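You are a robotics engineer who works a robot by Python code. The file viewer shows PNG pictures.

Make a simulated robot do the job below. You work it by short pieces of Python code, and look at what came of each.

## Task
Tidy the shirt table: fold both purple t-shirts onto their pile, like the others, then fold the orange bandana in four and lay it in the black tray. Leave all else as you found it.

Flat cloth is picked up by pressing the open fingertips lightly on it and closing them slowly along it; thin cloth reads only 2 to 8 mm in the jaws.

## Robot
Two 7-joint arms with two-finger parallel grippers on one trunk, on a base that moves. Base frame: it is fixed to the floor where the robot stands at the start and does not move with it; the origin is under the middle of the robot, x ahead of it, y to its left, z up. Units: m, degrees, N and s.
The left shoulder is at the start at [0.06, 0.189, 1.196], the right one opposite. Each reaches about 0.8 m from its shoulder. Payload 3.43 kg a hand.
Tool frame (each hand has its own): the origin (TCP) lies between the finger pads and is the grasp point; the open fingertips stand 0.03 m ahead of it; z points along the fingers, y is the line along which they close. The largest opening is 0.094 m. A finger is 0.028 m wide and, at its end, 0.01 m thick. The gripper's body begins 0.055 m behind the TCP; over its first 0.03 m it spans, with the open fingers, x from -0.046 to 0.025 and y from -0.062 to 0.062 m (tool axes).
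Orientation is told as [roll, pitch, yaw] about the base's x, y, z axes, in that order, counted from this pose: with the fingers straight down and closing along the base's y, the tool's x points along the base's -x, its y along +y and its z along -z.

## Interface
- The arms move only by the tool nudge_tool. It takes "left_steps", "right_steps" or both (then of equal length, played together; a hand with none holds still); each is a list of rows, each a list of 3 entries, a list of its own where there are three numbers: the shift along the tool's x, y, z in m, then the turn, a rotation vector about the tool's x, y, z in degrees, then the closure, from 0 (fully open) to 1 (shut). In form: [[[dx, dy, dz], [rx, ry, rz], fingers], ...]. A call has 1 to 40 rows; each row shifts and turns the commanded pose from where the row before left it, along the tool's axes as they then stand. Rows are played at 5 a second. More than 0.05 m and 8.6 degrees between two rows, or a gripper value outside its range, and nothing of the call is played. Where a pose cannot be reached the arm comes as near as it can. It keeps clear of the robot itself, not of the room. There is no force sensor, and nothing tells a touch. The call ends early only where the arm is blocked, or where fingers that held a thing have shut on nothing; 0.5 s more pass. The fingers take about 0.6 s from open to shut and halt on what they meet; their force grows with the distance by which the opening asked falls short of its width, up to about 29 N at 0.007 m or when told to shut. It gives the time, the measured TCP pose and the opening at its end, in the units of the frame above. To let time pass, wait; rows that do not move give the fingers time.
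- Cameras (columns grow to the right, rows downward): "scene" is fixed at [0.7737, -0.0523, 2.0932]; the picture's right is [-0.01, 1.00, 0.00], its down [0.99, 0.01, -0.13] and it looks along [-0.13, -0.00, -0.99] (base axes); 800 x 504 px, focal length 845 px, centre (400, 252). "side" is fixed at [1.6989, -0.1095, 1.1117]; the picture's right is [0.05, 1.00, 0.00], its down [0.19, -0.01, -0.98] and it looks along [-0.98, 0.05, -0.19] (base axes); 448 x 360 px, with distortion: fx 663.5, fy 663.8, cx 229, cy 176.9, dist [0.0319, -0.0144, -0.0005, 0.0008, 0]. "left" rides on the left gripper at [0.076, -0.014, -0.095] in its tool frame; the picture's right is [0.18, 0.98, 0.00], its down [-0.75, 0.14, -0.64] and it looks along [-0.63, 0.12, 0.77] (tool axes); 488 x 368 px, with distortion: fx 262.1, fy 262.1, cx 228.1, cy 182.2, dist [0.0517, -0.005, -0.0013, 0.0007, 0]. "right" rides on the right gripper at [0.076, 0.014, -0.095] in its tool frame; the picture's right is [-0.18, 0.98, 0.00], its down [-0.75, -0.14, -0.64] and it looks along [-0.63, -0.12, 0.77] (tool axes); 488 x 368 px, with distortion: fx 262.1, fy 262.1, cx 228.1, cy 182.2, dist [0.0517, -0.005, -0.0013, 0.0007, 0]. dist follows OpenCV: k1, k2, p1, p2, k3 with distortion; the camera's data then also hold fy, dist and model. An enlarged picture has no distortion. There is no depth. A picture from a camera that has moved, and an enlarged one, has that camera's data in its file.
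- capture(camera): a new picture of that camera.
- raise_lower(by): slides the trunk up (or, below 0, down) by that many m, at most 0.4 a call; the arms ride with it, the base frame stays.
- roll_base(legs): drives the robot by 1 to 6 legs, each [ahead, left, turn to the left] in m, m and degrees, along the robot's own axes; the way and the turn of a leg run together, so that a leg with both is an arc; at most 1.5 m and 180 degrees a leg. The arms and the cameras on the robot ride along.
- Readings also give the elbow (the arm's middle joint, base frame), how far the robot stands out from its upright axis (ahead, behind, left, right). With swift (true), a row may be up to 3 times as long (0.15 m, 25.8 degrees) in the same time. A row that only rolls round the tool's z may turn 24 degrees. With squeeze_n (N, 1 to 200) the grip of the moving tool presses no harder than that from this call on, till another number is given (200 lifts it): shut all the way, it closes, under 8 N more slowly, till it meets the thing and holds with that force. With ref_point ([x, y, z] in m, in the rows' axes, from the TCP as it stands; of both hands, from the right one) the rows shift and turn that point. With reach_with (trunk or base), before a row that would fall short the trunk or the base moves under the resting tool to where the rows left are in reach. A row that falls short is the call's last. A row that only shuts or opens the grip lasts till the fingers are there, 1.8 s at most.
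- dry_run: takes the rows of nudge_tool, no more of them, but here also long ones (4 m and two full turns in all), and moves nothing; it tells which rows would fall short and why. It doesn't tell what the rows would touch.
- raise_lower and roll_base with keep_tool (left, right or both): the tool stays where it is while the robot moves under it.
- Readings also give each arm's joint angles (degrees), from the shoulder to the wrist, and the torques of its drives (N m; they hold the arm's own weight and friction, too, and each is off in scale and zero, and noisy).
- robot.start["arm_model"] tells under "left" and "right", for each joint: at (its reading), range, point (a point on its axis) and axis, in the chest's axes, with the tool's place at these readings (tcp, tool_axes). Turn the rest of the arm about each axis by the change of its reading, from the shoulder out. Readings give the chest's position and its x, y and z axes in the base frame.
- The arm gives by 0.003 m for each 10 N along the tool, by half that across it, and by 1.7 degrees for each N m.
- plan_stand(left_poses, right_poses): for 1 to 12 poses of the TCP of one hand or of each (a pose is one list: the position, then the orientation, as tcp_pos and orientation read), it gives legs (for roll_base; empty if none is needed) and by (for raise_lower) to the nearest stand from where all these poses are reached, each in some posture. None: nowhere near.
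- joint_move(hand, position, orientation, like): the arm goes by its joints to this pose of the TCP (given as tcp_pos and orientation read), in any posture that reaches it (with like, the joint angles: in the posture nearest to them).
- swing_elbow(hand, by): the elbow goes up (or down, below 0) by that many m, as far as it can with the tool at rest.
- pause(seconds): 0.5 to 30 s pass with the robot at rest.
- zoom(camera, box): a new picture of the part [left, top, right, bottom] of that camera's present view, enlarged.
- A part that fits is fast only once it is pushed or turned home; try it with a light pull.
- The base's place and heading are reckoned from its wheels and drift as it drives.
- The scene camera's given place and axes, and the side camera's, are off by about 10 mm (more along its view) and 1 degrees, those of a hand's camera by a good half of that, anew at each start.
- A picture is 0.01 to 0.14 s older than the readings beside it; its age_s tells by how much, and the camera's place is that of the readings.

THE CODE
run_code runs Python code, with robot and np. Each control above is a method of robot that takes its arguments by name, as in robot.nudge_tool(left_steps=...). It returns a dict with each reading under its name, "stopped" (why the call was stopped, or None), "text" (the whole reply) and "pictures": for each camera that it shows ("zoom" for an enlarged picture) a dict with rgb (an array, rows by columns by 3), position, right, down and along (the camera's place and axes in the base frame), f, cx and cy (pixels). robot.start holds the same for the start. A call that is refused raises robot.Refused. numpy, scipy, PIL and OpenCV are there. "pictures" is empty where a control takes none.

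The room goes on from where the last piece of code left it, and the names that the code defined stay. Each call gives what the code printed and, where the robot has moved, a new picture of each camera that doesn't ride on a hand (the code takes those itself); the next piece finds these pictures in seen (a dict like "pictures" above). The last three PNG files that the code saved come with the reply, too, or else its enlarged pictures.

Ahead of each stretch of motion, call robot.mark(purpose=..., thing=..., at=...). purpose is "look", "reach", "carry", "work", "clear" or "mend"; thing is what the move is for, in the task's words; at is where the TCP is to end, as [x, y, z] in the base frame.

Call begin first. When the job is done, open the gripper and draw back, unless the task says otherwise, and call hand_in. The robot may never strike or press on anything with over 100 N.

Request:
begin()

```text
The code runs in /workdir/runs/start0.
time: 0.0
left_tcp_pos: [0.4529, 0.1259, 0.9633]
left_orientation: [0.0, 0.6, 0.0]
left_width: 0.094
left_joint angles: [-9.0, 33.5, 22.0, 95.9, 0.2, 29.2, 8.9]
left_joint torques: [-1.16, -18.9, -12.49, -4.54, -0.01, 0.08, 0.01]
left_elbow: [0.295, 0.151, 1.3898]
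right_tcp_pos: [0.3337, -0.2365, 0.9779]
right_orientation: [0.2, 0.5, -0.1]
right_width: 0.094
right_joint angles: [10.0, 17.8, 25.3, 123.7, 0.5, 13.5, -10.4]
right_joint torques: [-0.83, -12.72, -9.95, -1.76, -0.05, 0.08, -0.1]
right_elbow: [0.24, -0.2199, 1.439]
trunk travel left (down, up): [-0.768, 0.222]
robot x, y, heading: [-0.0022, 0.0038, 0.0]
stands out: [0.5, 0.23, 0.26, 0.3]
chest position: [0.0019, -0.0004, 1.1959]
chest axes: [[1.0, 0.0, -0.0017], [0.0, 1.0, 0.0004], [0.0017, -0.0004, 1.0]]
at 0 s; pictures: scene, side
```

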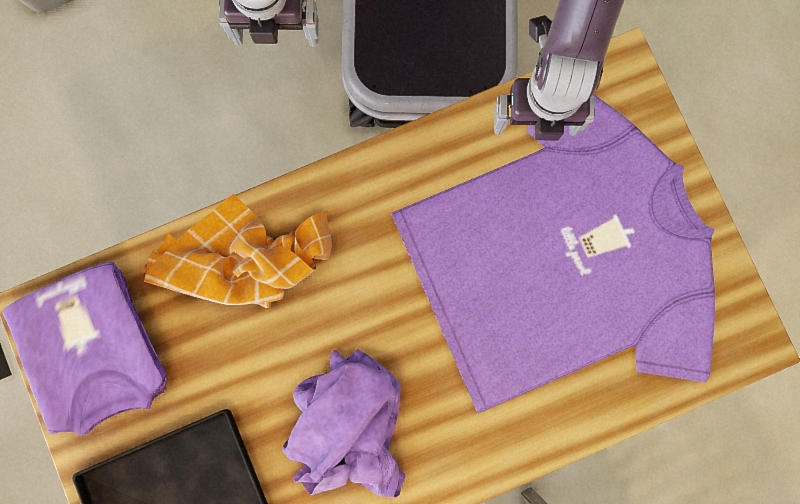

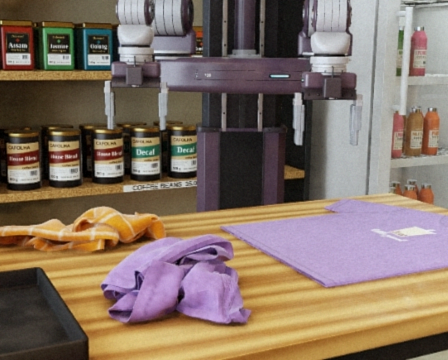

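```python
import json
from PIL import Image
def show(d,depth=0):
    for k,v in d.items():
        if isinstance(v,dict):
            print(' '*depth+str(k)+':'); show(v,depth+2)
        elif isinstance(v,np.ndarray) and v.size>30: print(' '*depth+str(k),v.shape)
        else: print(' '*depth+str(k),v)
show(robot.start)
print([m for m in dir(robot) if not m.startswith('_')])
r=robot.zoom(camera='scene',box=[0,230,230,460])
Image.fromarray(r['pictures']['zoom']['rgb']).save('z1.png')
show(r)
r=robot.capture(camera='left'); Image.fromarray(r['pictures']['left']['rgb']).save('l.png')
r=robot.capture(camera='right'); Image.fromarray(r['pictures']['right']['rgb']).save('r.png')
```

```text
stopped None
text time: 0.0
left_tcp_pos: [0.4529, 0.1259, 0.9633]
left_orientation: [0.0, 0.6, 0.0]
left_width: 0.094
left_joint angles: [-9.0, 33.5, 22.0, 95.9, 0.2, 29.2, 8.9]
left_joint torques: [-1.16, -18.9, -12.49, -4.54, -0.01, 0.08, 0.01]
left_elbow: [0.295, 0.151, 1.3898]
right_tcp_pos: [0.3337, -0.2365, 0.9779]
right_orientation: [0.2, 0.5, -0.1]
right_width: 0.094
right_joint angles: [10.0, 17.8, 25.3, 123.7, 0.5, 13.5, -10.4]
right_joint torques: [-0.83, -12.72, -9.95, -1.76, -0.05, 0.08, -0.1]
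right_elbow: [0.24, -0.2199, 1.439]
trunk travel left (down, up): [-0.768, 0.222]
robot x, y, heading: [-0.0022, 0.0038, 0.0]
stands out: [0.5, 0.23, 0.26, 0.3]
chest position: [0.0019, -0.0004, 1.1959]
chest axes: [[1.0, 0.0, -0.0017], [0.0, 1.0, 0.0004], [0.0017, -0.0004, 1.0]]
time 0.0
left_tcp_pos [0.4529, 0.1259, 0.9633]
left_orientation [0.0, 0.6, 0.0]
left_width 0.094
left_joint angles [-9.0, 33.5, 22.0, 95.9, 0.2, 29.2, 8.9]
left_joint torques [-1.16, -18.9, -12.49, -4.54, -0.01, 0.08, 0.01]
left_elbow [0.295, 0.151, 1.3898]
right_tcp_pos [0.3337, -0.2365, 0.9779]
right_orientation [0.2, 0.5, -0.1]
right_width 0.094
right_joint angles [10.0, 17.8, 25.3, 123.7, 0.5, 13.5, -10.4]
right_joint torques [-0.83, -12.72, -9.95, -1.76, -0.05, 0.08, -0.1]
right_elbow [0.24, -0.2199, 1.439]
trunk travel left (down, up) [-0.768, 0.222]
robot x, y, heading [-0.0022, 0.0038, 0.0]
stands out [0.5, 0.23, 0.26, 0.3]
chest position [0.0019, -0.0004, 1.1959]
chest axes [[1.0, 0.0, -0.0017], [0.0, 1.0, 0.0004], [0.0017, -0.0004, 1.0]]
pictures:
  scene:
    position [ 0.7737 -0.0523  2.0932]
    right [-0.0143  0.9999  0.    ]
    down [ 0.9918  0.0142 -0.1273]
    along [-0.1273 -0.0018 -0.9919]
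    f 845.3
    cx 400.0
    cy 252.0
    age_s 0.093
    rgb (504, 800, 3)
  right:
    position [ 0.2585 -0.2223  1.0747]
    right [0.1856 0.9826 0.003 ]
    down [ 0.7586 -0.1453  0.6351]
    along [ 0.6245 -0.1157 -0.7724]
    f 262.1
    cx 228.1
    cy 182.2
    fy 262.1
    dist [ 0.0517 -0.005  -0.0013  0.0007  0.    ]
    model radial
    age_s 0.029
    rgb (368, 488, 3)
  left:
    position [0.3775 0.112  1.0589]
    right [-0.1833  0.983   0.0038]
    down [0.7611 0.1395 0.6335]
    along [ 0.6222  0.119  -0.7737]
    f 262.1
    cx 228.1
    cy 182.2
    fy 262.1
    dist [ 0.0517 -0.005  -0.0013  0.0007  0.    ]
    model radial
    age_s 0.04
    rgb (368, 488, 3)
  side:
    position [ 1.6989 -0.1095  1.1117]
    right [0.0497 0.9988 0.    ]
    down [ 0.189  -0.0094 -0.9819]
    along [-0.9807  0.0488 -0.1893]
    f 663.5
    cx 229.0
    cy 176.9
    fy 663.8
    dist [ 0.0319 -0.0144 -0.0005  0.0008  0.    ]
    model radial
    age_s 0.081
    rgb (360, 448, 3)
arm_model:
  left:
    at [-9.04, 33.47, 21.99, 95.88, 0.16, 29.2, 8.91]
    range [[-129.0, 129.0], [-18.0, 155.0], [-26.0, 95.0], [2.0, 147.0], [-164.0, 164.0], [-115.0, 55.0], [-172.0, 172.0]]
    point [[0.0582, 0.1892, -0.0996], [0.058, 0.1893, 0.0004], [0.1443, 0.1755, 0.133], [0.2928, 0.1519, 0.1947], [0.3639, 0.1406, 0.1355], [0.4513, 0.1267, -0.0258], [0.4507, 0.1267, -0.0957]]
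    axis [[-0.0017, 0.0004, 1.0], [0.1572, 0.9876, -0.0001], [0.1572, 0.9876, -0.0001], [0.1572, 0.9876, -0.0001], [-0.475, 0.0757, 0.8767], [0.1549, 0.9879, -0.0014], [0.008, 0.0002, 1.0]]
    slides [False, False, False, False, False, False, False]
    tcp [0.4496, 0.1266, -0.2307]
    tool_axes [[-1.0, 0.0, 0.008], [0.0, 1.0, -0.0002], [-0.008, -0.0002, -1.0]]
  right:
    at [9.99, 17.82, 25.33, 123.75, 0.53, 13.5, -10.45]
    range [[-129.0, 129.0], [-18.0, 155.0], [-26.0, 95.0], [2.0, 147.0], [-164.0, 164.0], [-115.0, 55.0], [-172.0, 172.0]]
    point [[0.0582, -0.1884, -0.0994], [0.058, -0.1884, 0.0006], [0.1056, -0.1968, 0.1518], [0.2373, -0.22, 0.2441], [0.29, -0.2292, 0.1678], [0.3314, -0.2365, -0.0113], [0.3311, -0.2363, -0.0813]]
    axis [[0.0017, -0.0004, -1.0], [0.1734, 0.9848, -0.0001], [0.1734, 0.9848, -0.0001], [0.1734, 0.9848, -0.0001], [0.2249, -0.0397, -0.9736], [0.1823, 0.9832, 0.002], [-0.0048, 0.003, -1.0]]
    slides [False, False, False, False, False, False, False]
    tcp [0.3304, -0.2359, -0.2163]
    tool_axes [[-1.0, 0.0009, 0.0048], [0.0009, 1.0, 0.003], [-0.0048, 0.003, -1.0]]
['Refused', 'start']
stopped None
text 2.19 times; it has an f, cx and cy of its own
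2.19 times; it has an f, cx and cy of its own 
pictures:
  zoom:
    position [ 0.7737 -0.0523  2.0932]
    right [-0.0143  0.9999  0.    ]
    down [ 0.9918  0.0142 -0.1273]
    along [-0.1273 -0.0018 -0.9919]
    f 1852.4
    cx 876.5
    cy 48.2
    age_s 0.093
    rgb (504, 800, 3)
at 0 s; pictures: z1.png, l.png, r.png
```

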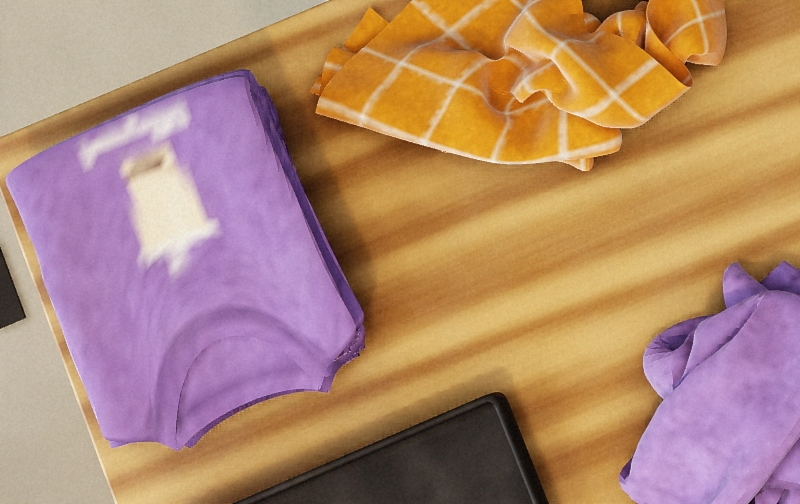

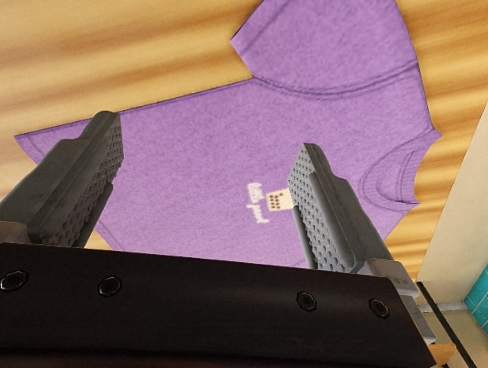

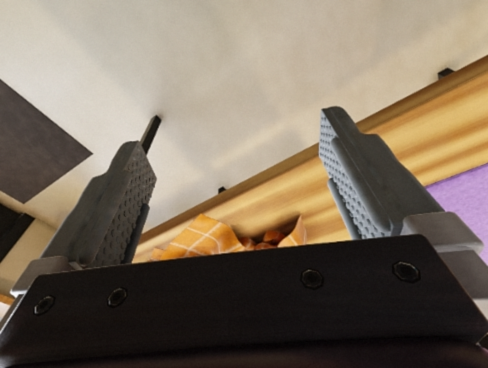

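```python
def zm(cam,box,name):
    r=robot.zoom(camera=cam,box=box); p=r['pictures']['zoom']; Image.fromarray(p['rgb']).save(name); return p
zA=zm('scene',[370,70,760,430],'z1.png')
zB=zm('scene',[250,330,440,504],'z2.png')
zC=zm('scene',[130,180,350,320],'z3.png')
```

```text
at 0 s; pictures: z1.png, z2.png, z3.png
```

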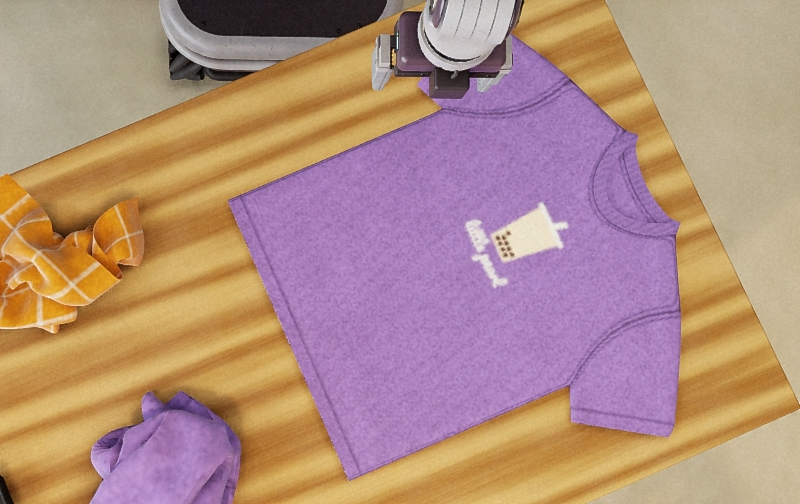

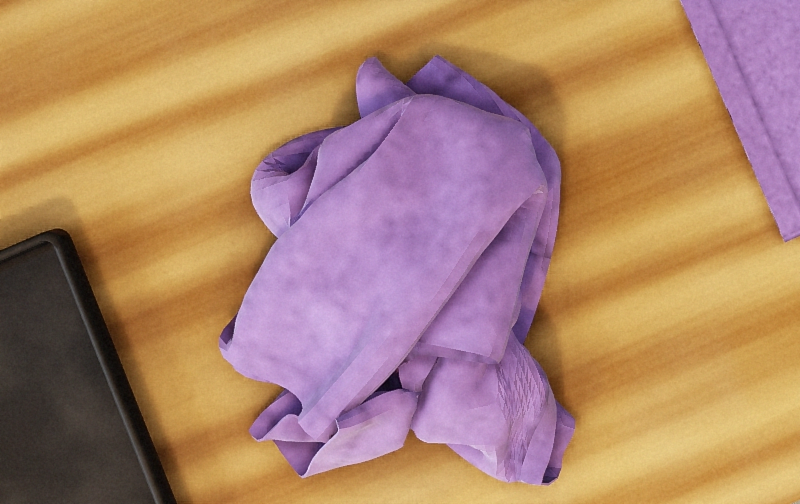

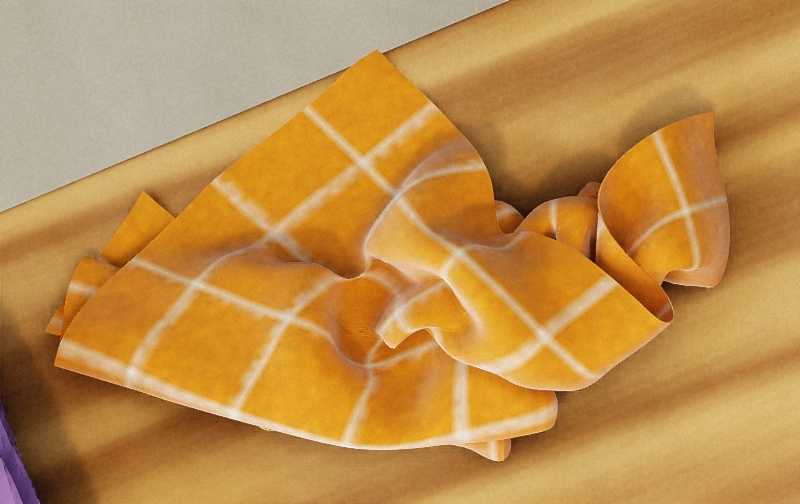

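```python
zD=zm('side',[0,180,260,360],'z1.png')
zE=zm('side',[200,170,448,340],'z2.png')
zF=zm('scene',[70,250,200,440],'z3.png')
```

```text
at 0 s; pictures: z1.png, z2.png, z3.png
```

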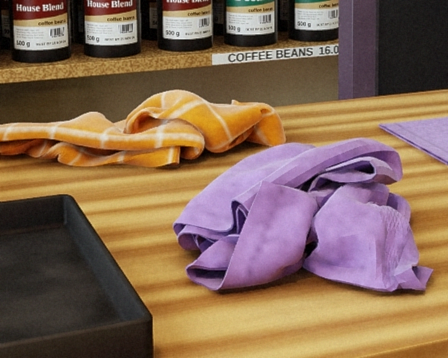

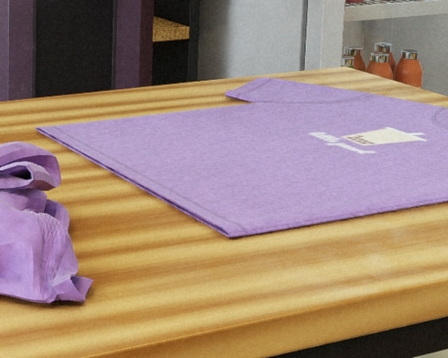

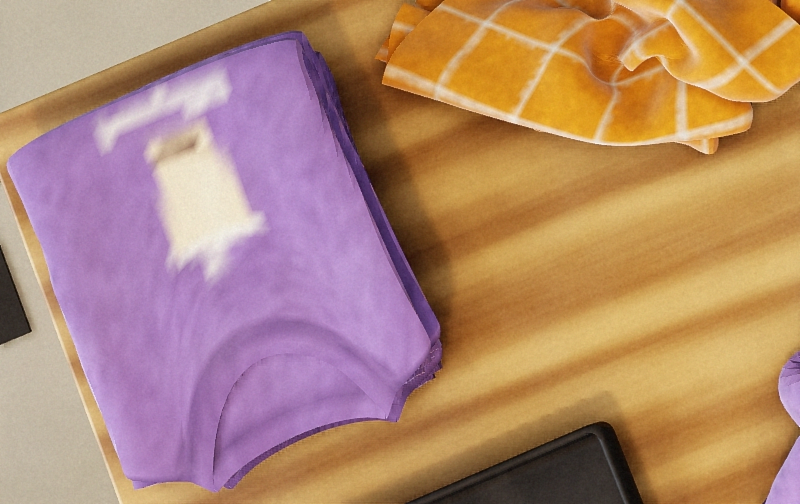

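```python
import cv2
def ray(p,u,v):
    f=p['f']; fy=p.get('fy',f)
    if 'dist' in p and p['dist'] is not None:
        K=np.array([[f,0,p['cx']],[0,fy,p['cy']],[0,0,1.]])
        x,y=cv2.undistortPoints(np.array([[[u,v]]],float),K,np.array(p['dist'],float))[0,0]
    else: x=(u-p['cx'])/f; y=(v-p['cy'])/fy
    d=np.array(p['along'])+x*np.array(p['right'])+y*np.array(p['down'])
    return np.array(p['position'],float),d/np.linalg.norm(d)
def onz(p,u,v,z):
    o,d=ray(p,u,v); return o+d*(z-o[2])/d[2]
def tri(*obs):
    A=np.zeros((3,3));b=np.zeros(3);R=[ray(*o) for o in obs]
    for o,d in R:
        M=np.eye(3)-np.outer(d,d);A+=M;b+=M@o
    X=np.linalg.solve(A,b)
    return X,[float(np.linalg.norm(np.cross(X-o,d))) for o,d in R]
def proj(p,X):
    X=np.atleast_2d(X)-np.array(p['position'])
    c=np.stack([X@np.array(p['right']),X@np.array(p['down']),X@np.array(p['along'])],1)
    f=p['f']; K=np.array([[f,0,p['cx']],[0,p.get('fy',f),p['cy']],[0,0,1.]])
    d=np.array(p['dist'],float) if 'dist' in p and p['dist'] is not None else np.zeros(5)
    return cv2.projectPoints(c,np.zeros(3),np.zeros(3),K,d)[0][:,0]
np.set_printoptions(precision=4,suppress=True)
P0=robot.start['pictures']
print('hem near',tri((zA,229,201),(zE,37,129),(P0['left'],14,136)))
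print('hem near',tri((zA,229,201),(P0['left'],14,136)))
print('hem near',tri((zA,229,201),(zE,37,129)))
print('hem far',tri((zA,351,479),(zE,230,237)))
print('armpit',tri((zA,441,109),(zE,250,102),(P0['left'],253,77)))
print('armpit',tri((zA,441,109),(P0['left'],253,77)))
print('neck1',tri((zA,637,136),(P0['left'],441,136)))
print('neck2',tri((zA,679,222),(P0['left'],419,204)))
print('sleeve',tri((zE,225,93),(P0['left'],230,41)))
print('tray corner',tri((P0['scene'],229,409),(zD,70,195)))
Image.fromarray(P0['scene']['rgb']).resize((1600,1008),Image.LANCZOS).save('z1.png')
Image.fromarray(P0['left']['rgb']).resize((976,736),Image.LANCZOS).save('z2.png')
```

```text
hem near (array([ 0.5529, -0.0711,  0.8068]), [0.005201976627757859, 0.008094725657785384, 0.00954046451570884])
hem near (array([ 0.55  , -0.0693,  0.8217]), [0.002463154126114799, 0.002463154126114699])
hem near (array([ 0.5474, -0.0676,  0.7977]), [8.124722860337389e-05, 8.124722860336987e-05])
hem far (array([0.8492, 0.0674, 0.7944]), [0.001351836751888837, 0.0013518367518887938])
armpit (array([0.4482, 0.1615, 0.8009]), [0.009669593512905693, 0.0055768643161771235, 0.011630340239896696])
armpit (array([0.4468, 0.1554, 0.8262]), [0.007947157530055055, 0.007947157530055081])
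neck1 (array([0.4753, 0.3787, 0.7995]), [0.010195491333295538, 0.010195491333295555])
neck2 (array([0.5718, 0.4199, 0.8023]), [0.010999727296012883, 0.010999727296012927])
sleeve (array([0.4294, 0.1331, 0.803 ]), [0.009280207596238543, 0.00928020759623855])
tray corner (array([ 0.8493, -0.3095,  0.8276]), [0.0061719993733279745, 0.006171999373328067])
at 0 s; pictures: z1.png, z2.png
```

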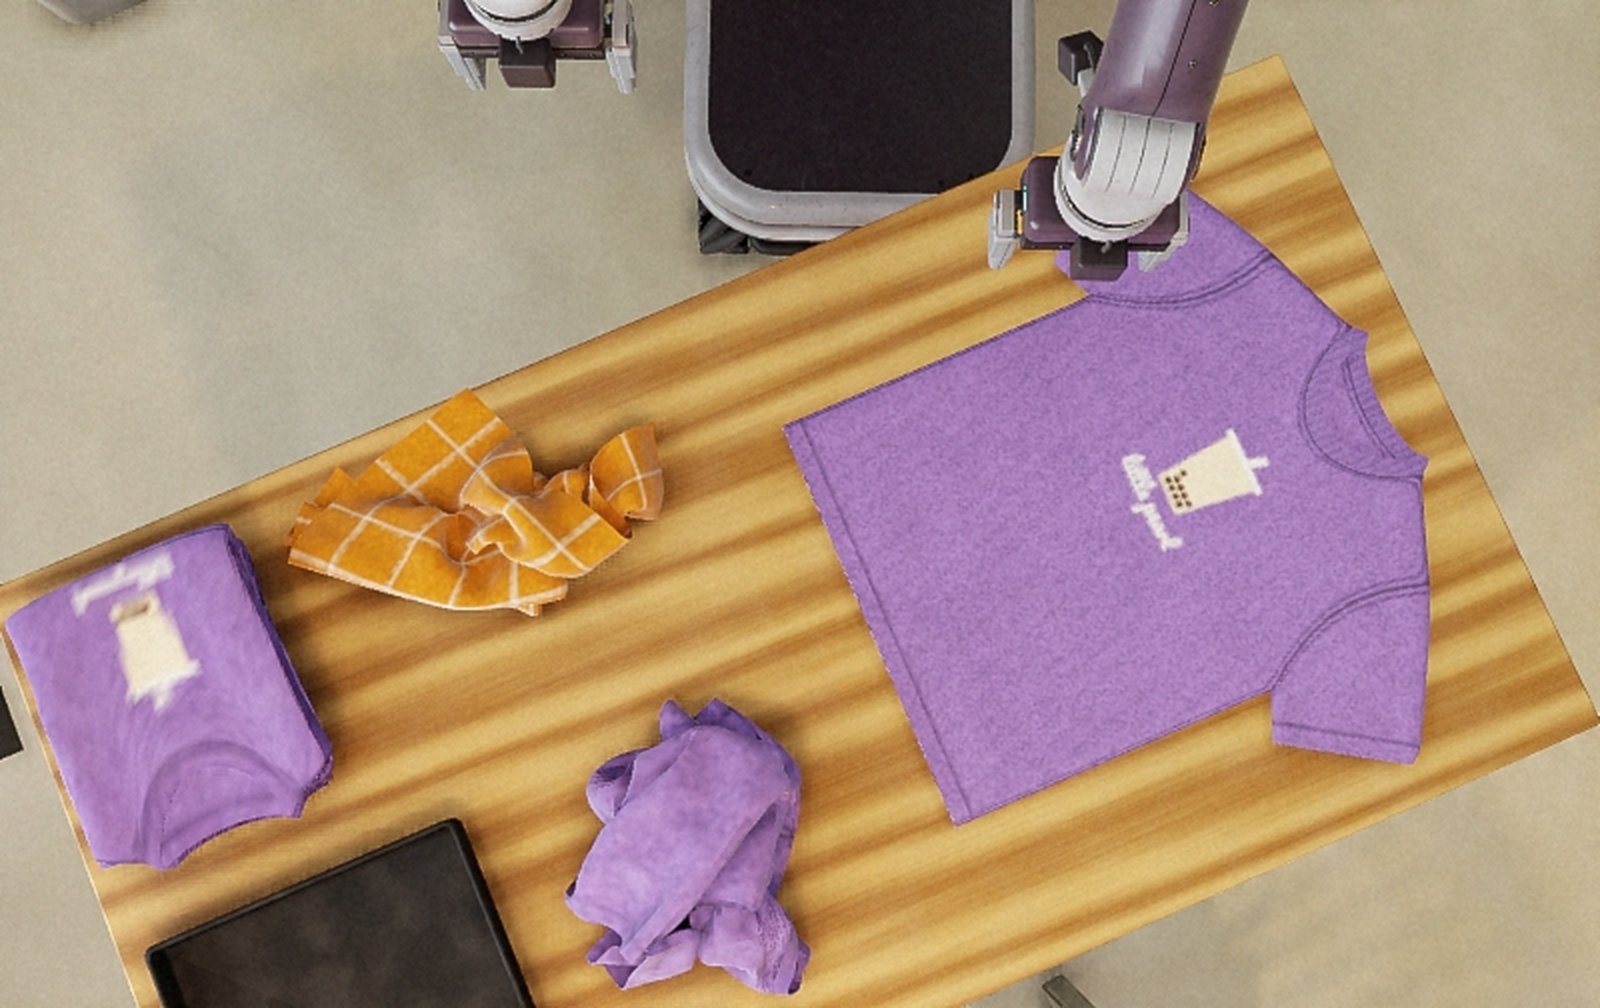

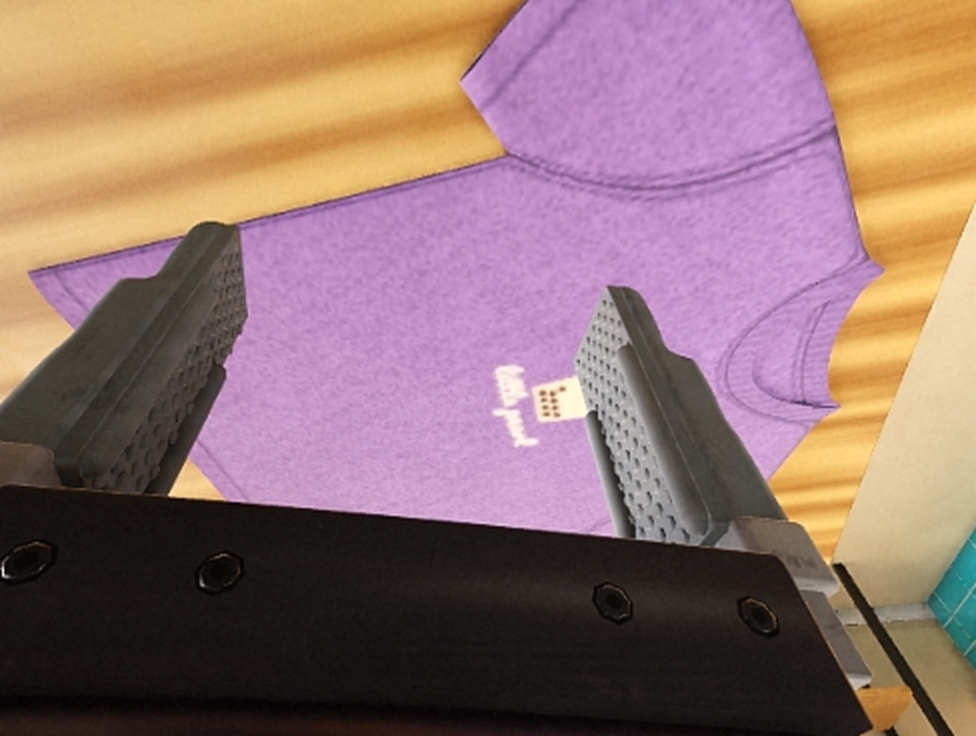

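```python
S=P0['scene']
ZT=0.80
for n,uv in dict(nearL=(640,28),farL=(800,360.5),nearR_edge=(0,292),right_edge=(68,504),right_edge2=(2,325),far_edge=(490,504)).items():
    print(n,onz(S,*uv,ZT))
a=onz(S,640,28,ZT);b=onz(S,0,292,ZT);c=onz(S,800,360.5,ZT)
print(np.degrees(np.arctan2((a-b)[1],(a-b)[0])),np.degrees(np.arctan2((c-a)[1],(c-a)[0])),np.linalg.norm(c-a),np.linalg.norm(a-b))
for n,uv in dict(hemN=(229,201),hemF=(351,479),pitN=(441,109),pitF=(571,386),neckN=(637,136),neckF=(679,222),slF1=(571,422),slF2=(672,437),shF=(680,312),shN=(572,79)).items():
    print(n,onz(zA,*uv,ZT))
```

```text
nearL [0.2417 0.3234 0.8   ]
farL [0.765  0.5546 0.8   ]
nearR_edge [ 0.6783 -0.6669  0.8   ]
right_edge [ 0.9922 -0.5424  0.8   ]
right_edge2 [ 0.7287 -0.6601  0.8   ]
far_edge [0.9832 0.0844 0.8   ]
113.79370560659761 23.840557809076216 0.5721582536370781 1.0822634891501155
hemN [ 0.5478 -0.0677  0.8   ]
hemF [0.8491 0.0682 0.8   ]
pitN [0.44  0.168 0.8  ]
pitF [0.7463 0.3069 0.8   ]
neckN [0.4677 0.3864 0.8   ]
neckF [0.5642 0.4301 0.8   ]
slF1 [0.785  0.3061 0.8   ]
slF2 [0.7995 0.4148 0.8   ]
shF [0.664  0.4279 0.8   ]
shN [0.4034 0.3153 0.8   ]
at 0 s; pictures: none, as the robot has not moved
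```

```python
TH=np.radians(23.8)
RT=np.array([[np.cos(TH),-np.sin(TH),0],[np.sin(TH),np.cos(TH),0],[0,0,1]])
def T2B(p): return RT@np.array(p,float)
def B2T(p): return RT.T@np.array(p,float)
def topview(p,z=None,xr=(0.30,0.98),yr=(-0.95,0.25),res=0.001,name=None,grid=0.05,pts=None):
    # picture: up = +X' (away from the robot), left = +Y'  (as the robot sees it)
    z=ZT if z is None else z
    xs=np.arange(xr[1],xr[0],-res); ys=np.arange(yr[1],yr[0],-res)
    X,Y=np.meshgrid(xs,ys,indexing='ij')
    P=np.stack([X.ravel(),Y.ravel(),np.full(X.size,z)],1)@RT.T
    c=P-np.array(p['position']); x=c@np.array(p['right']); y=c@np.array(p['down']); w=c@np.array(p['along'])
    x=x/w;y=y/w
    if p.get('dist') is not None:
        k1,k2,p1,p2,k3=p['dist']; r2=x*x+y*y; g=1+k1*r2+k2*r2*r2
        x,y=x*g+2*p1*x*y+p2*(r2+2*x*x),y*g+p1*(r2+2*y*y)+2*p2*x*y
        x[r2>3]=99
    u=(x*p['f']+p['cx']); v=(y*p.get('fy',p['f'])+p['cy']); u[w<=0]=-10
    im=cv2.remap(p['rgb'],u.reshape(X.shape).astype(np.float32),v.reshape(X.shape).astype(np.float32),cv2.INTER_CUBIC)
    raw=im.copy()
    if grid:
        ov=im.copy()
        for g in np.arange(np.ceil(xr[0]/grid)*grid,xr[1],grid):
            r=int(round((xr[1]-g)/res)); cv2.line(ov,(0,r),(im.shape[1],r),(255,255,255),1)
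        for g in np.arange(np.ceil(yr[0]/grid)*grid,yr[1],grid):
            r=int(round((yr[1]-g)/res)); cv2.line(ov,(r,0),(r,im.shape[0]),(255,255,255),1)
        im=cv2.addWeighted(im,0.72,ov,0.28,0)
        for g in np.arange(np.ceil(xr[0]/grid)*grid,xr[1],grid):
            r=int(round((xr[1]-g)/res)); cv2.putText(im,'%.2f'%g,(2,r+4),0,0.4,(0,0,255),1,cv2.LINE_AA)
        for g in np.arange(np.ceil(yr[0]/grid)*grid,yr[1],grid):
            r=int(round((yr[1]-g)/res)); cv2.putText(im,'%.2f'%g,(r-18,12),0,0.4,(0,0,255),1,cv2.LINE_AA)
    if pts is not None:
        for q in pts: cv2.circle(im,(int(round((yr[1]-q[1])/res)),int(round((xr[1]-q[0])/res))),4,(255,0,0),1,cv2.LINE_AA)
    if name: Image.fromarray(im).save(name)
    return raw
topview(S,name='z1.png')
for n,uv in dict(hemN=(229,201),hemF=(351,479),pitN=(441,109),pitF=(571,386),neckN=(637,136),neckF=(679,222),slF1=(571,422),slF2=(672,437),shF=(680,312),shN=(572,79)).items():
    print(n,B2T(onz(zA,*uv,ZT)))
for z in (0.82,0.84,0.86):
  print(z,[B2T(onz(zF,*uv,z))[:2] for uv in [(8,160),(297,38),(431,345),(133,485),(215,490),(396,420)]])
```

```text
hemN [ 0.4739 -0.283   0.8   ]
hemF [ 0.8044 -0.2803  0.8   ]
pitN [ 0.4704 -0.0239  0.8   ]
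pitF [ 0.8066 -0.0204  0.8   ]
neckN [0.5839 0.1648 0.8   ]
neckF [0.6898 0.1658 0.8   ]
slF1 [ 0.8417 -0.0367  0.8   ]
slF2 [0.8989 0.0569 0.8   ]
shF [0.7802 0.1236 0.8   ]
shN [0.4963 0.1257 0.8   ]
0.82 [array([ 0.3846, -0.8809]), array([ 0.3833, -0.7055]), array([ 0.5753, -0.6971]), array([ 0.5826, -0.8775]), array([ 0.603 , -0.8364]), array([ 0.6064, -0.7299])]
0.84 [array([ 0.3893, -0.8727]), array([ 0.388 , -0.7001]), array([ 0.577 , -0.6918]), array([ 0.5842, -0.8694]), array([ 0.6043, -0.8289]), array([ 0.6077, -0.7241])]
0.86 [array([ 0.394 , -0.8645]), array([ 0.3928, -0.6947]), array([ 0.5788, -0.6865]), array([ 0.5858, -0.8612]), array([ 0.6056, -0.8214]), array([ 0.6089, -0.7183])]
at 0 s; pictures: z1.png
```

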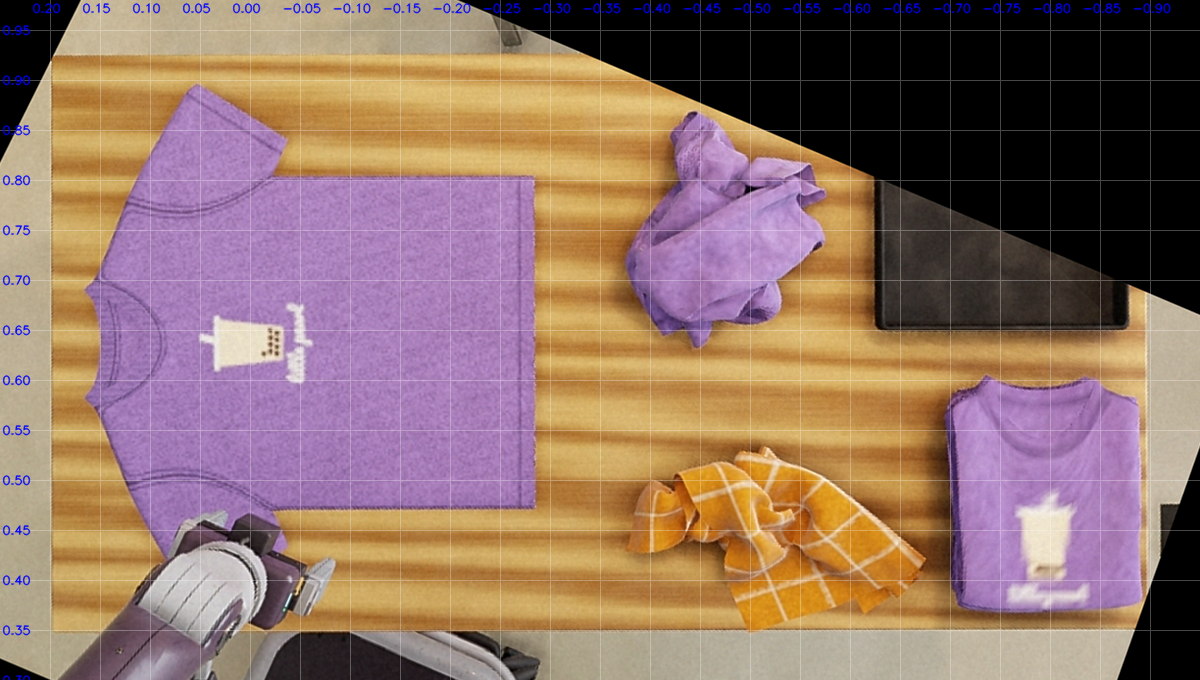

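```python
import time
from scipy.spatial.transform import Rotation as Rot
R0=np.diag([-1.,1,-1])
def ori2R(o): return Rot.from_euler('xyz',o,degrees=True).as_matrix()@R0
def R2ori(R): return Rot.from_matrix(R@R0.T).as_euler('xyz',degrees=True)
ST=dict(robot.start)
def pose(h,st=None):
    st=st or ST
    return np.array(st[h+'_tcp_pos'],float),ori2R(st[h+'_orientation'])
def tippts(h,st=None):
    st=st or ST
    p,R=pose(h,st); w=st[h+'_width']/2
    return np.array([p+R@np.array([sx*0.008,sy*w,0.03]) for sy in(-1,1) for sx in (-1,1)])
def overlay(p,name,pts):
    im=p['rgb'].copy()
    for u,v in proj(p,pts): cv2.circle(im,(int(round(u)),int(round(v))),2,(255,0,0),-1)
    Image.fromarray(im).save(name)
pts=np.vstack([tippts('left'),tippts('right')])
c1=zm('scene',[480,60,620,150],'z1.png'); overlay(c1,'z1.png',pts); print(proj(c1,pts))
c2=zm('scene',[200,0,340,90],'z2.png'); overlay(c2,'z2.png',pts); print(proj(c2,pts))
c3=zm('side',[90,40,380,180],'z3.png'); overlay(c3,'z3.png',pts); print(proj(c3,pts))
for uv in [(157,118),(145,145),(222,189),(445,72),(92,153),(30,203)]:
    print(uv,B2T(onz(P0['right'],*uv,0.0)),B2T(onz(P0['right'],*uv,0.03)))
print(B2T(onz(S,535,492,0)),B2T(onz(S,5,370,0)))
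```

```text
[[   99.5871   434.7712]
 [   99.649    372.6779]
 [  473.5521   439.9899]
 [  473.0271   377.8796]
 [-1333.3966   -61.9126]
 [-1330.9577  -123.1072]
 [ -960.2689   -56.6086]
 [ -958.4226  -117.8381]]
[[1667.5871  770.7712]
 [1667.649   708.6779]
 [2041.5521  775.9899]
 [2041.0271  713.8796]
 [ 234.6034  274.0874]
 [ 237.0423  212.8928]
 [ 607.7311  279.3914]
 [ 609.5774  218.1619]]
[[318.2169 232.9407]
 [316.3035 230.9772]
 [394.2389 232.4015]
 [391.4006 230.4516]
 [ 31.8799 211.1965]
 [ 33.3969 209.6407]
 [103.455  210.5374]
 [104.1511 208.994 ]]
(157, 118) [ 0.3989 -0.856   0.    ] [ 0.3919 -0.8407  0.03  ]
(145, 145) [ 0.4664 -1.      0.    ] [ 0.4575 -0.9807  0.03  ]
(222, 189) [ 0.8974 -0.8599  0.    ] [ 0.8765 -0.8445  0.03  ]
(445, 72) [0.8996 0.1892 0.    ] [0.8786 0.1753 0.03  ]
(92, 153) [ 0.3567 -1.2406  0.    ] [ 0.3509 -1.2145  0.03  ]
(30, 203) [ 0.3792 -1.7897  0.    ] [ 0.3727 -1.7483  0.03  ]
[ 1.103  -0.1833  0.    ] [ 0.3299 -1.2609  0.    ]
at 0 s; pictures: z1.png, z2.png, z3.png
```

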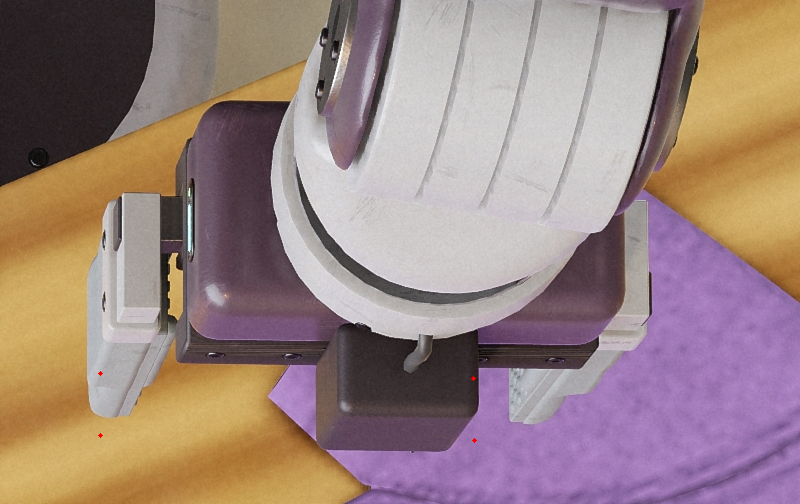

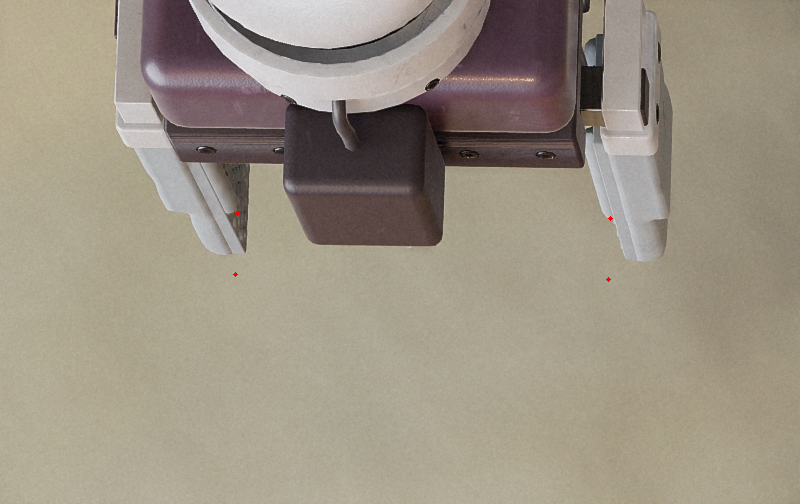

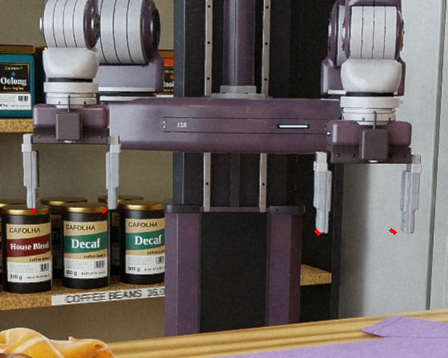

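```python
from scipy.optimize import least_squares
AM=robot.start['arm_model']
def rotm(a,t):
    a=np.array(a,float);a/=np.linalg.norm(a);K=np.array([[0,-a[2],a[1]],[a[2],0,-a[0]],[-a[1],a[0],0]])
    return np.eye(3)+np.sin(t)*K+(1-np.cos(t))*K@K
def fk(h,q,full=False):
    m=AM[h];R=np.eye(3);t=np.zeros(3);P=[];A=[]
    for i in range(7):
        p=np.array(m['point'][i]);P.append(R@p+t);A.append(R@np.array(m['axis'][i]))
        Ri=rotm(m['axis'][i],np.radians(q[i]-m['at'][i]))
        t=R@(p-Ri@p)+t;R=R@Ri
    tcp=R@np.array(m['tcp'])+t;Rt=R@np.array(m['tool_axes']).T
    return (tcp,Rt,np.array(P),np.array(A)) if full else (tcp,Rt)
def ik(h,p,R,q0,it=60):
    rg=np.array(AM[h]['range']);lo,hi=rg[:,0]+2,rg[:,1]-2;q=np.clip(np.array(q0,float),lo,hi)
    for k in range(it):
        t,Rt,P,A=fk(h,q,True)
        e=np.r_[p-t,0.2*Rot.from_matrix(R@Rt.T).as_rotvec()]
        if np.linalg.norm(e)<3e-4:break
        J=np.vstack([np.cross(A,t-P).T,0.2*A.T]);act=np.ones(7,bool)
        for _ in range(3):
            Ja=J*act;dq=np.degrees(Ja.T@np.linalg.solve(Ja@Ja.T+2e-4*np.eye(6),e))
            bad=((q<=lo+1e-6)&(dq<0))|((q>=hi-1e-6)&(dq>0))
            if not bad.any():break
            act&=~bad
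        s=max(1,np.abs(dq).max()/12);q=np.clip(q+dq/s,lo,hi)
    return q,np.linalg.norm(e)
def Rtab(yaw=0,pitch=0,roll=0):
    # tool orientation in TABLE axes: yaw about z, then fingers tipped toward +X' by pitch, toward +Y' by roll
    return rotm([1,0,0],np.radians(roll))@rotm([0,1,0],-np.radians(pitch))@rotm([0,0,1],np.radians(yaw))@R0
# reach map for one arm: distance ahead of base centre / height relative to chest, for several forward tilts
for pitch in (-25,0,20,40,60):
    print('pitch',pitch)
    for dz in (0.15,0.05,-0.05,-0.15,-0.25,-0.35,-0.45,-0.55):
        ok=[]
        for x in np.arange(0.2,0.85,0.025):
            q,e=ik('left',np.array([x,0.17,dz]),Rtab(-90,pitch),[0,30,25,90,0,20,90])
            if e<1e-3: ok.append(x)
        print('  dz',dz,(round(min(ok),3),round(max(ok),3)) if ok else None)
```

```text
pitch -25
  dz 0.15 None
  dz 0.05 None
  dz -0.05 None
  dz -0.15 (np.float64(0.2), np.float64(0.3))
  dz -0.25 (np.float64(0.2), np.float64(0.4))
  dz -0.35 (np.float64(0.2), np.float64(0.425))
  dz -0.45 (np.float64(0.2), np.float64(0.425))
  dz -0.55 (np.float64(0.2), np.float64(0.4))
pitch 0
  dz 0.15 None
  dz 0.05 None
  dz -0.05 (np.float64(0.25), np.float64(0.425))
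  dz -0.15 (np.float64(0.225), np.float64(0.55))
  dz -0.25 (np.float64(0.2), np.float64(0.6))
  dz -0.35 (np.float64(0.2), np.float64(0.6))
  dz -0.45 (np.float64(0.2), np.float64(0.575))
  dz -0.55 (np.float64(0.2), np.float64(0.525))
pitch 20
  dz 0.15 None
  dz 0.05 (np.float64(0.3), np.float64(0.525))
  dz -0.05 (np.float64(0.325), np.float64(0.65))
  dz -0.15 (np.float64(0.275), np.float64(0.7))
  dz -0.25 (np.float64(0.35), np.float64(0.7))
  dz -0.35 (np.float64(0.4), np.float64(0.7))
  dz -0.45 (np.float64(0.2), np.float64(0.65))
  dz -0.55 (np.float64(0.2), np.float64(0.6))
pitch 40
  dz 0.15 None
  dz 0.05 None
  dz -0.05 (np.float64(0.45), np.float64(0.575))
  dz -0.15 (np.float64(0.525), np.float64(0.675))
  dz -0.25 (np.float64(0.575), np.float64(0.7))
  dz -0.35 (np.float64(0.6), np.float64(0.725))
  dz -0.45 (np.float64(0.65), np.float64(0.7))
  dz -0.55 (np.float64(0.625), np.float64(0.625))
pitch 60
  dz 0.15 (np.float64(0.4), np.float64(0.575))
  dz 0.05 (np.float64(0.575), np.float64(0.725))
  dz -0.05 (np.float64(0.625), np.float64(0.775))
  dz -0.15 (np.float64(0.7), np.float64(0.8))
  dz -0.25 (np.float64(0.775), np.float64(0.8))
  dz -0.35 None
  dz -0.45 (np.float64(0.25), np.float64(0.25))
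  dz -0.55 (np.float64(0.25), np.float64(0.25))
at 0 s; pictures: none, as the robot has not moved
```

```python
for pitch in (-25,0,20,40,60):
    print('pitch',pitch)
    for dz in (0.25,0.15,0.05,-0.05,-0.15,-0.25,-0.35,-0.45,-0.55):
        ok=[]
        for x in np.arange(0.2,0.85,0.025):
            q,e=ik('left',np.array([x,0.17,dz]),Rtab(-90,pitch),[0,30,25,90,0,20-pitch,-90])
            if e<1e-3: ok.append(float(x))
        print('  dz',dz,(round(min(ok),3),round(max(ok),3),len(ok)) if ok else None)
# rectified view of the floor and the base
topview(S,z=0.0,xr=(-0.6,1.2),yr=(-1.4,0.7),res=0.002,name='z1.png',grid=0.1)
topview(P0['right'],z=0.0,xr=(-0.6,1.2),yr=(-1.4,0.7),res=0.002,name='z2.png',grid=0.1)
zb=zm('scene',[310,0,560,160],'z3.png')
```

```text
pitch -25
  dz 0.25 None
  dz 0.15 None
  dz 0.05 None
  dz -0.05 None
  dz -0.15 (0.2, 0.3, 5)
  dz -0.25 (0.2, 0.4, 9)
  dz -0.35 (0.2, 0.425, 10)
  dz -0.45 (0.2, 0.425, 10)
  dz -0.55 (0.2, 0.4, 9)
pitch 0
  dz 0.25 None
  dz 0.15 None
  dz 0.05 None
  dz -0.05 (0.25, 0.425, 8)
  dz -0.15 (0.225, 0.55, 14)
  dz -0.25 (0.2, 0.6, 17)
  dz -0.35 (0.2, 0.6, 17)
  dz -0.45 (0.2, 0.575, 16)
  dz -0.55 (0.2, 0.525, 14)
pitch 20
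  dz 0.25 None
  dz 0.15 None
  dz 0.05 (0.3, 0.525, 10)
  dz -0.05 (0.325, 0.65, 14)
  dz -0.15 (0.275, 0.7, 18)
  dz -0.25 (0.2, 0.7, 21)
  dz -0.35 (0.2, 0.7, 21)
  dz -0.45 (0.2, 0.65, 19)
  dz -0.55 (0.2, 0.6, 17)
pitch 40
  dz 0.25 None
  dz 0.15 (0.35, 0.65, 13)
  dz 0.05 (0.375, 0.725, 15)
  dz -0.05 (0.375, 0.775, 17)
  dz -0.15 (0.325, 0.775, 19)
  dz -0.25 (0.2, 0.775, 24)
  dz -0.35 (0.2, 0.75, 23)
  dz -0.45 (0.2, 0.7, 21)
  dz -0.55 (0.2, 0.625, 18)
pitch 60
  dz 0.25 (0.4, 0.7, 13)
  dz 0.15 (0.4, 0.75, 15)
  dz 0.05 (0.425, 0.8, 16)
  dz -0.05 (0.4, 0.825, 18)
  dz -0.15 (0.3, 0.825, 22)
  dz -0.25 (0.225, 0.8, 24)
  dz -0.35 (0.225, 0.775, 23)
  dz -0.45 (0.2, 0.7, 21)
  dz -0.55 (0.2, 0.625, 18)
at 0 s; pictures: z1.png, z2.png, z3.png
```

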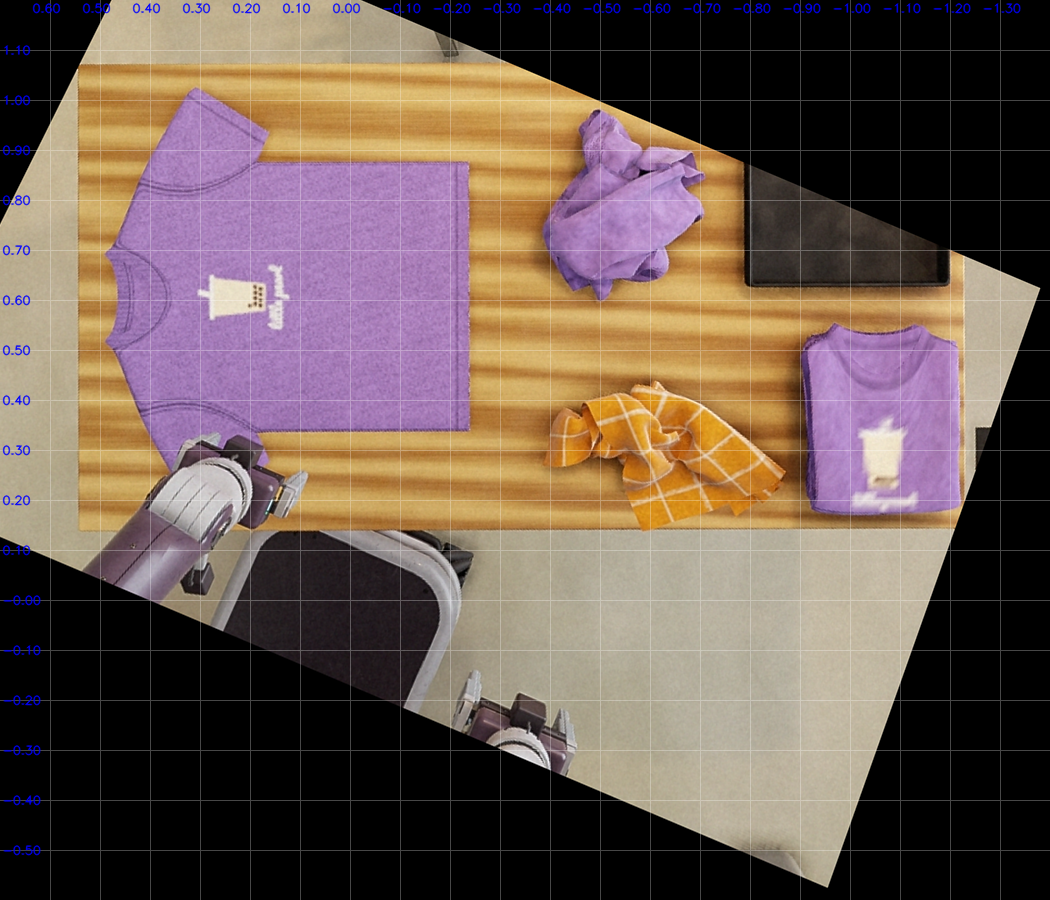

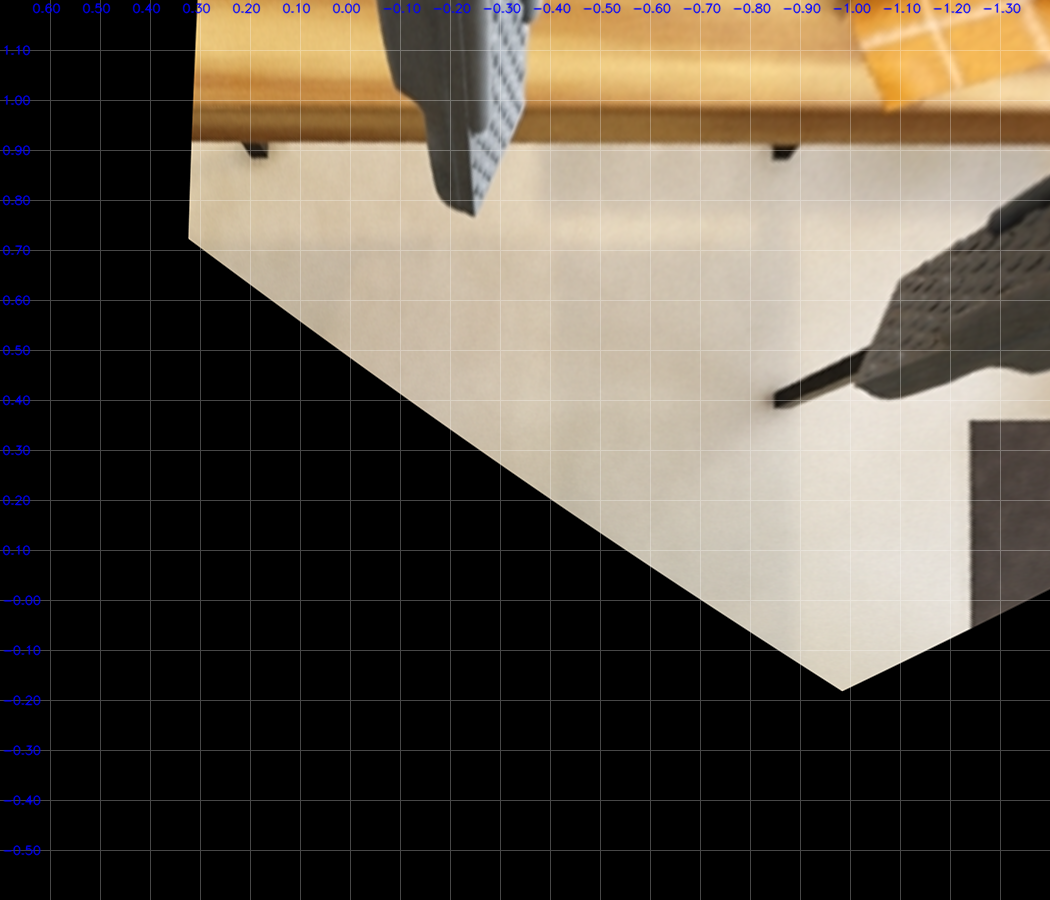

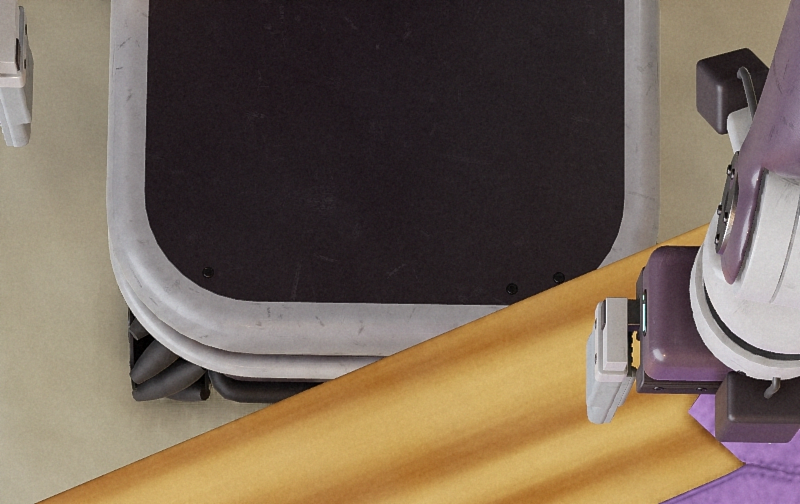

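```python
from scipy.interpolate import PchipInterpolator, CubicSpline
HS=('left','right')
def clo(w): return float(np.clip(1-w/0.094,0,1))
# waypoint = [X',Y',height of the fingertips' middle over the table, yaw,pitch,roll, opening]
def wp2pose(w):
    R=RT@Rtab(w[3],w[4],w[5]); f=RT@np.array([w[0],w[1],ZT+w[2]])
    return f-0.03*R[:,2],R
def pose2wp(p,R,width,yaw_near=0):
    f=B2T(p+0.03*R[:,2]); M=RT.T@R@R0.T
    a,b,c=Rot.from_matrix(M).as_euler('XYZ',degrees=True)
    c=c+360*round((yaw_near-c)/360)
    return np.array([f[0],f[1],f[2]-ZT,c,-b,a,width])
def path(W,v=0.04,w=7.5,dw=0.025,ease=True,nmin=2):
    """W: {hand: waypoints incl. the start}; returns {hand: rows of waypoints}, played together"""
    W={h:np.array(x,float) for h,x in W.items()}; n=len(next(iter(W.values())))
    def cost(A):
        c=np.zeros(len(next(iter(A.values())))-1)
        for h,x in A.items():
            P=[wp2pose(y) for y in x]
            d=np.array([max(np.linalg.norm(P[i+1][0]-P[i][0]),np.linalg.norm(x[i+1,:3]-x[i,:3])) for i in range(len(x)-1)])
            a=np.array([np.degrees(Rot.from_matrix(P[i][1].T@P[i+1][1]).magnitude()) for i in range(len(x)-1)])
            c=np.maximum(c,np.maximum(np.maximum(d/v,a/w),np.abs(np.diff(x[:,6]))/dw))
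        return np.maximum(c,1e-6)
    s=np.r_[0,np.cumsum(cost(W))]
    F={h:PchipInterpolator(s,x) for h,x in W.items()}
    ss=np.linspace(0,s[-1],160); c=np.r_[0,np.cumsum(cost({h:F[h](ss) for h in W}))]
    L=c[-1]; N=max(nmin,int(np.ceil(L+(1.0 if ease else 0))))
    st=np.ones(N)
    if ease and N>=3: st[0]=0.55; st[-1]=0.45
    u=np.cumsum(st)/st.sum()*L
    return {h:F[h](np.interp(u,c,ss)) for h in W}
def check(Pth,stand,chz,q0,verbose=False):
    # stand=(X',Y',heading rel. table)
    Rb=RT@rotm([0,0,1],np.radians(stand[2])); pb=T2B([stand[0],stand[1],chz]); out={}
    for h,X in Pth.items():
        q=np.array(q0[h],float); E=[];Q=[]
        for x in X:
            p,R=wp2pose(x); q,e=ik(h,Rb.T@(p-pb),Rb.T@R,q); E.append(e);Q.append(q)
        out[h]=(np.array(E),np.array(Q))
        if verbose:
            for x,e,q in zip(X,E,Q): print(h,np.round(x,3),round(e,4),np.round(q))
    return out
WL=[[0.41,0.04,0,-90,0,0,0],[0.41,0.04,0.10,-90,5,0,0],[0.39,0.04,0.32,-90,20,0,0],[0.345,0.04,0.51,-90,30,0,0],[0.42,0.04,0.46,-90,30,0,0],[0.72,0.04,0.15,-90,35,0,0],[0.56,0.04,0.02,-90,15,0,0]]
WR=[[0.50,-0.255,0,90,0,0,0],[0.44,-0.255,0.03,90,5,0,0],[0.39,-0.255,0.23,90,20,0,0],[0.345,-0.255,0.42,90,30,0,0],[0.42,-0.255,0.37,90,30,0,0],[0.71,-0.255,0.06,90,35,0,0],[0.64,-0.255,0.02,90,20,0,0]]
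Pth=path({'left':WL,'right':WR}); print(len(Pth['left']))
q0={'left':[0,30,25,90,0,20,-90],'right':[0,30,25,90,0,20,-90]}
for xb in (0.0,0.02,0.04):
  for chz in (1.196,1.23,1.26,1.29):
    o=check(Pth,(xb,-0.11,0),chz,q0); print(xb,chz,{h:(round(o[h][0].max(),4),int(o[h][0].argmax())) for h in o})
```

```text
33
0.0 1.196 {'left': (np.float64(0.0003), 32), 'right': (np.float64(0.0003), 26)}
0.0 1.23 {'left': (np.float64(0.0003), 32), 'right': (np.float64(0.0003), 22)}
0.0 1.26 {'left': (np.float64(0.0003), 32), 'right': (np.float64(0.0003), 26)}
0.0 1.29 {'left': (np.float64(0.0003), 25), 'right': (np.float64(0.0003), 11)}
0.02 1.196 {'left': (np.float64(0.0034), 13), 'right': (np.float64(0.0052), 12)}
0.02 1.23 {'left': (np.float64(0.0003), 1), 'right': (np.float64(0.0098), 12)}
0.02 1.26 {'left': (np.float64(0.0003), 1), 'right': (np.float64(0.0107), 12)}
0.02 1.29 {'left': (np.float64(0.0058), 12), 'right': (np.float64(0.0086), 12)}
0.04 1.196 {'left': (np.float64(0.0129), 12), 'right': (np.float64(0.0182), 12)}
0.04 1.23 {'left': (np.float64(0.007), 12), 'right': (np.float64(0.0233), 12)}
0.04 1.26 {'left': (np.float64(0.0923), 13), 'right': (np.float64(0.052), 12)}
0.04 1.29 {'left': (np.float64(0.0814), 13), 'right': (np.float64(0.0348), 12)}
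at 0 s; pictures: none, as the robot has not moved
```

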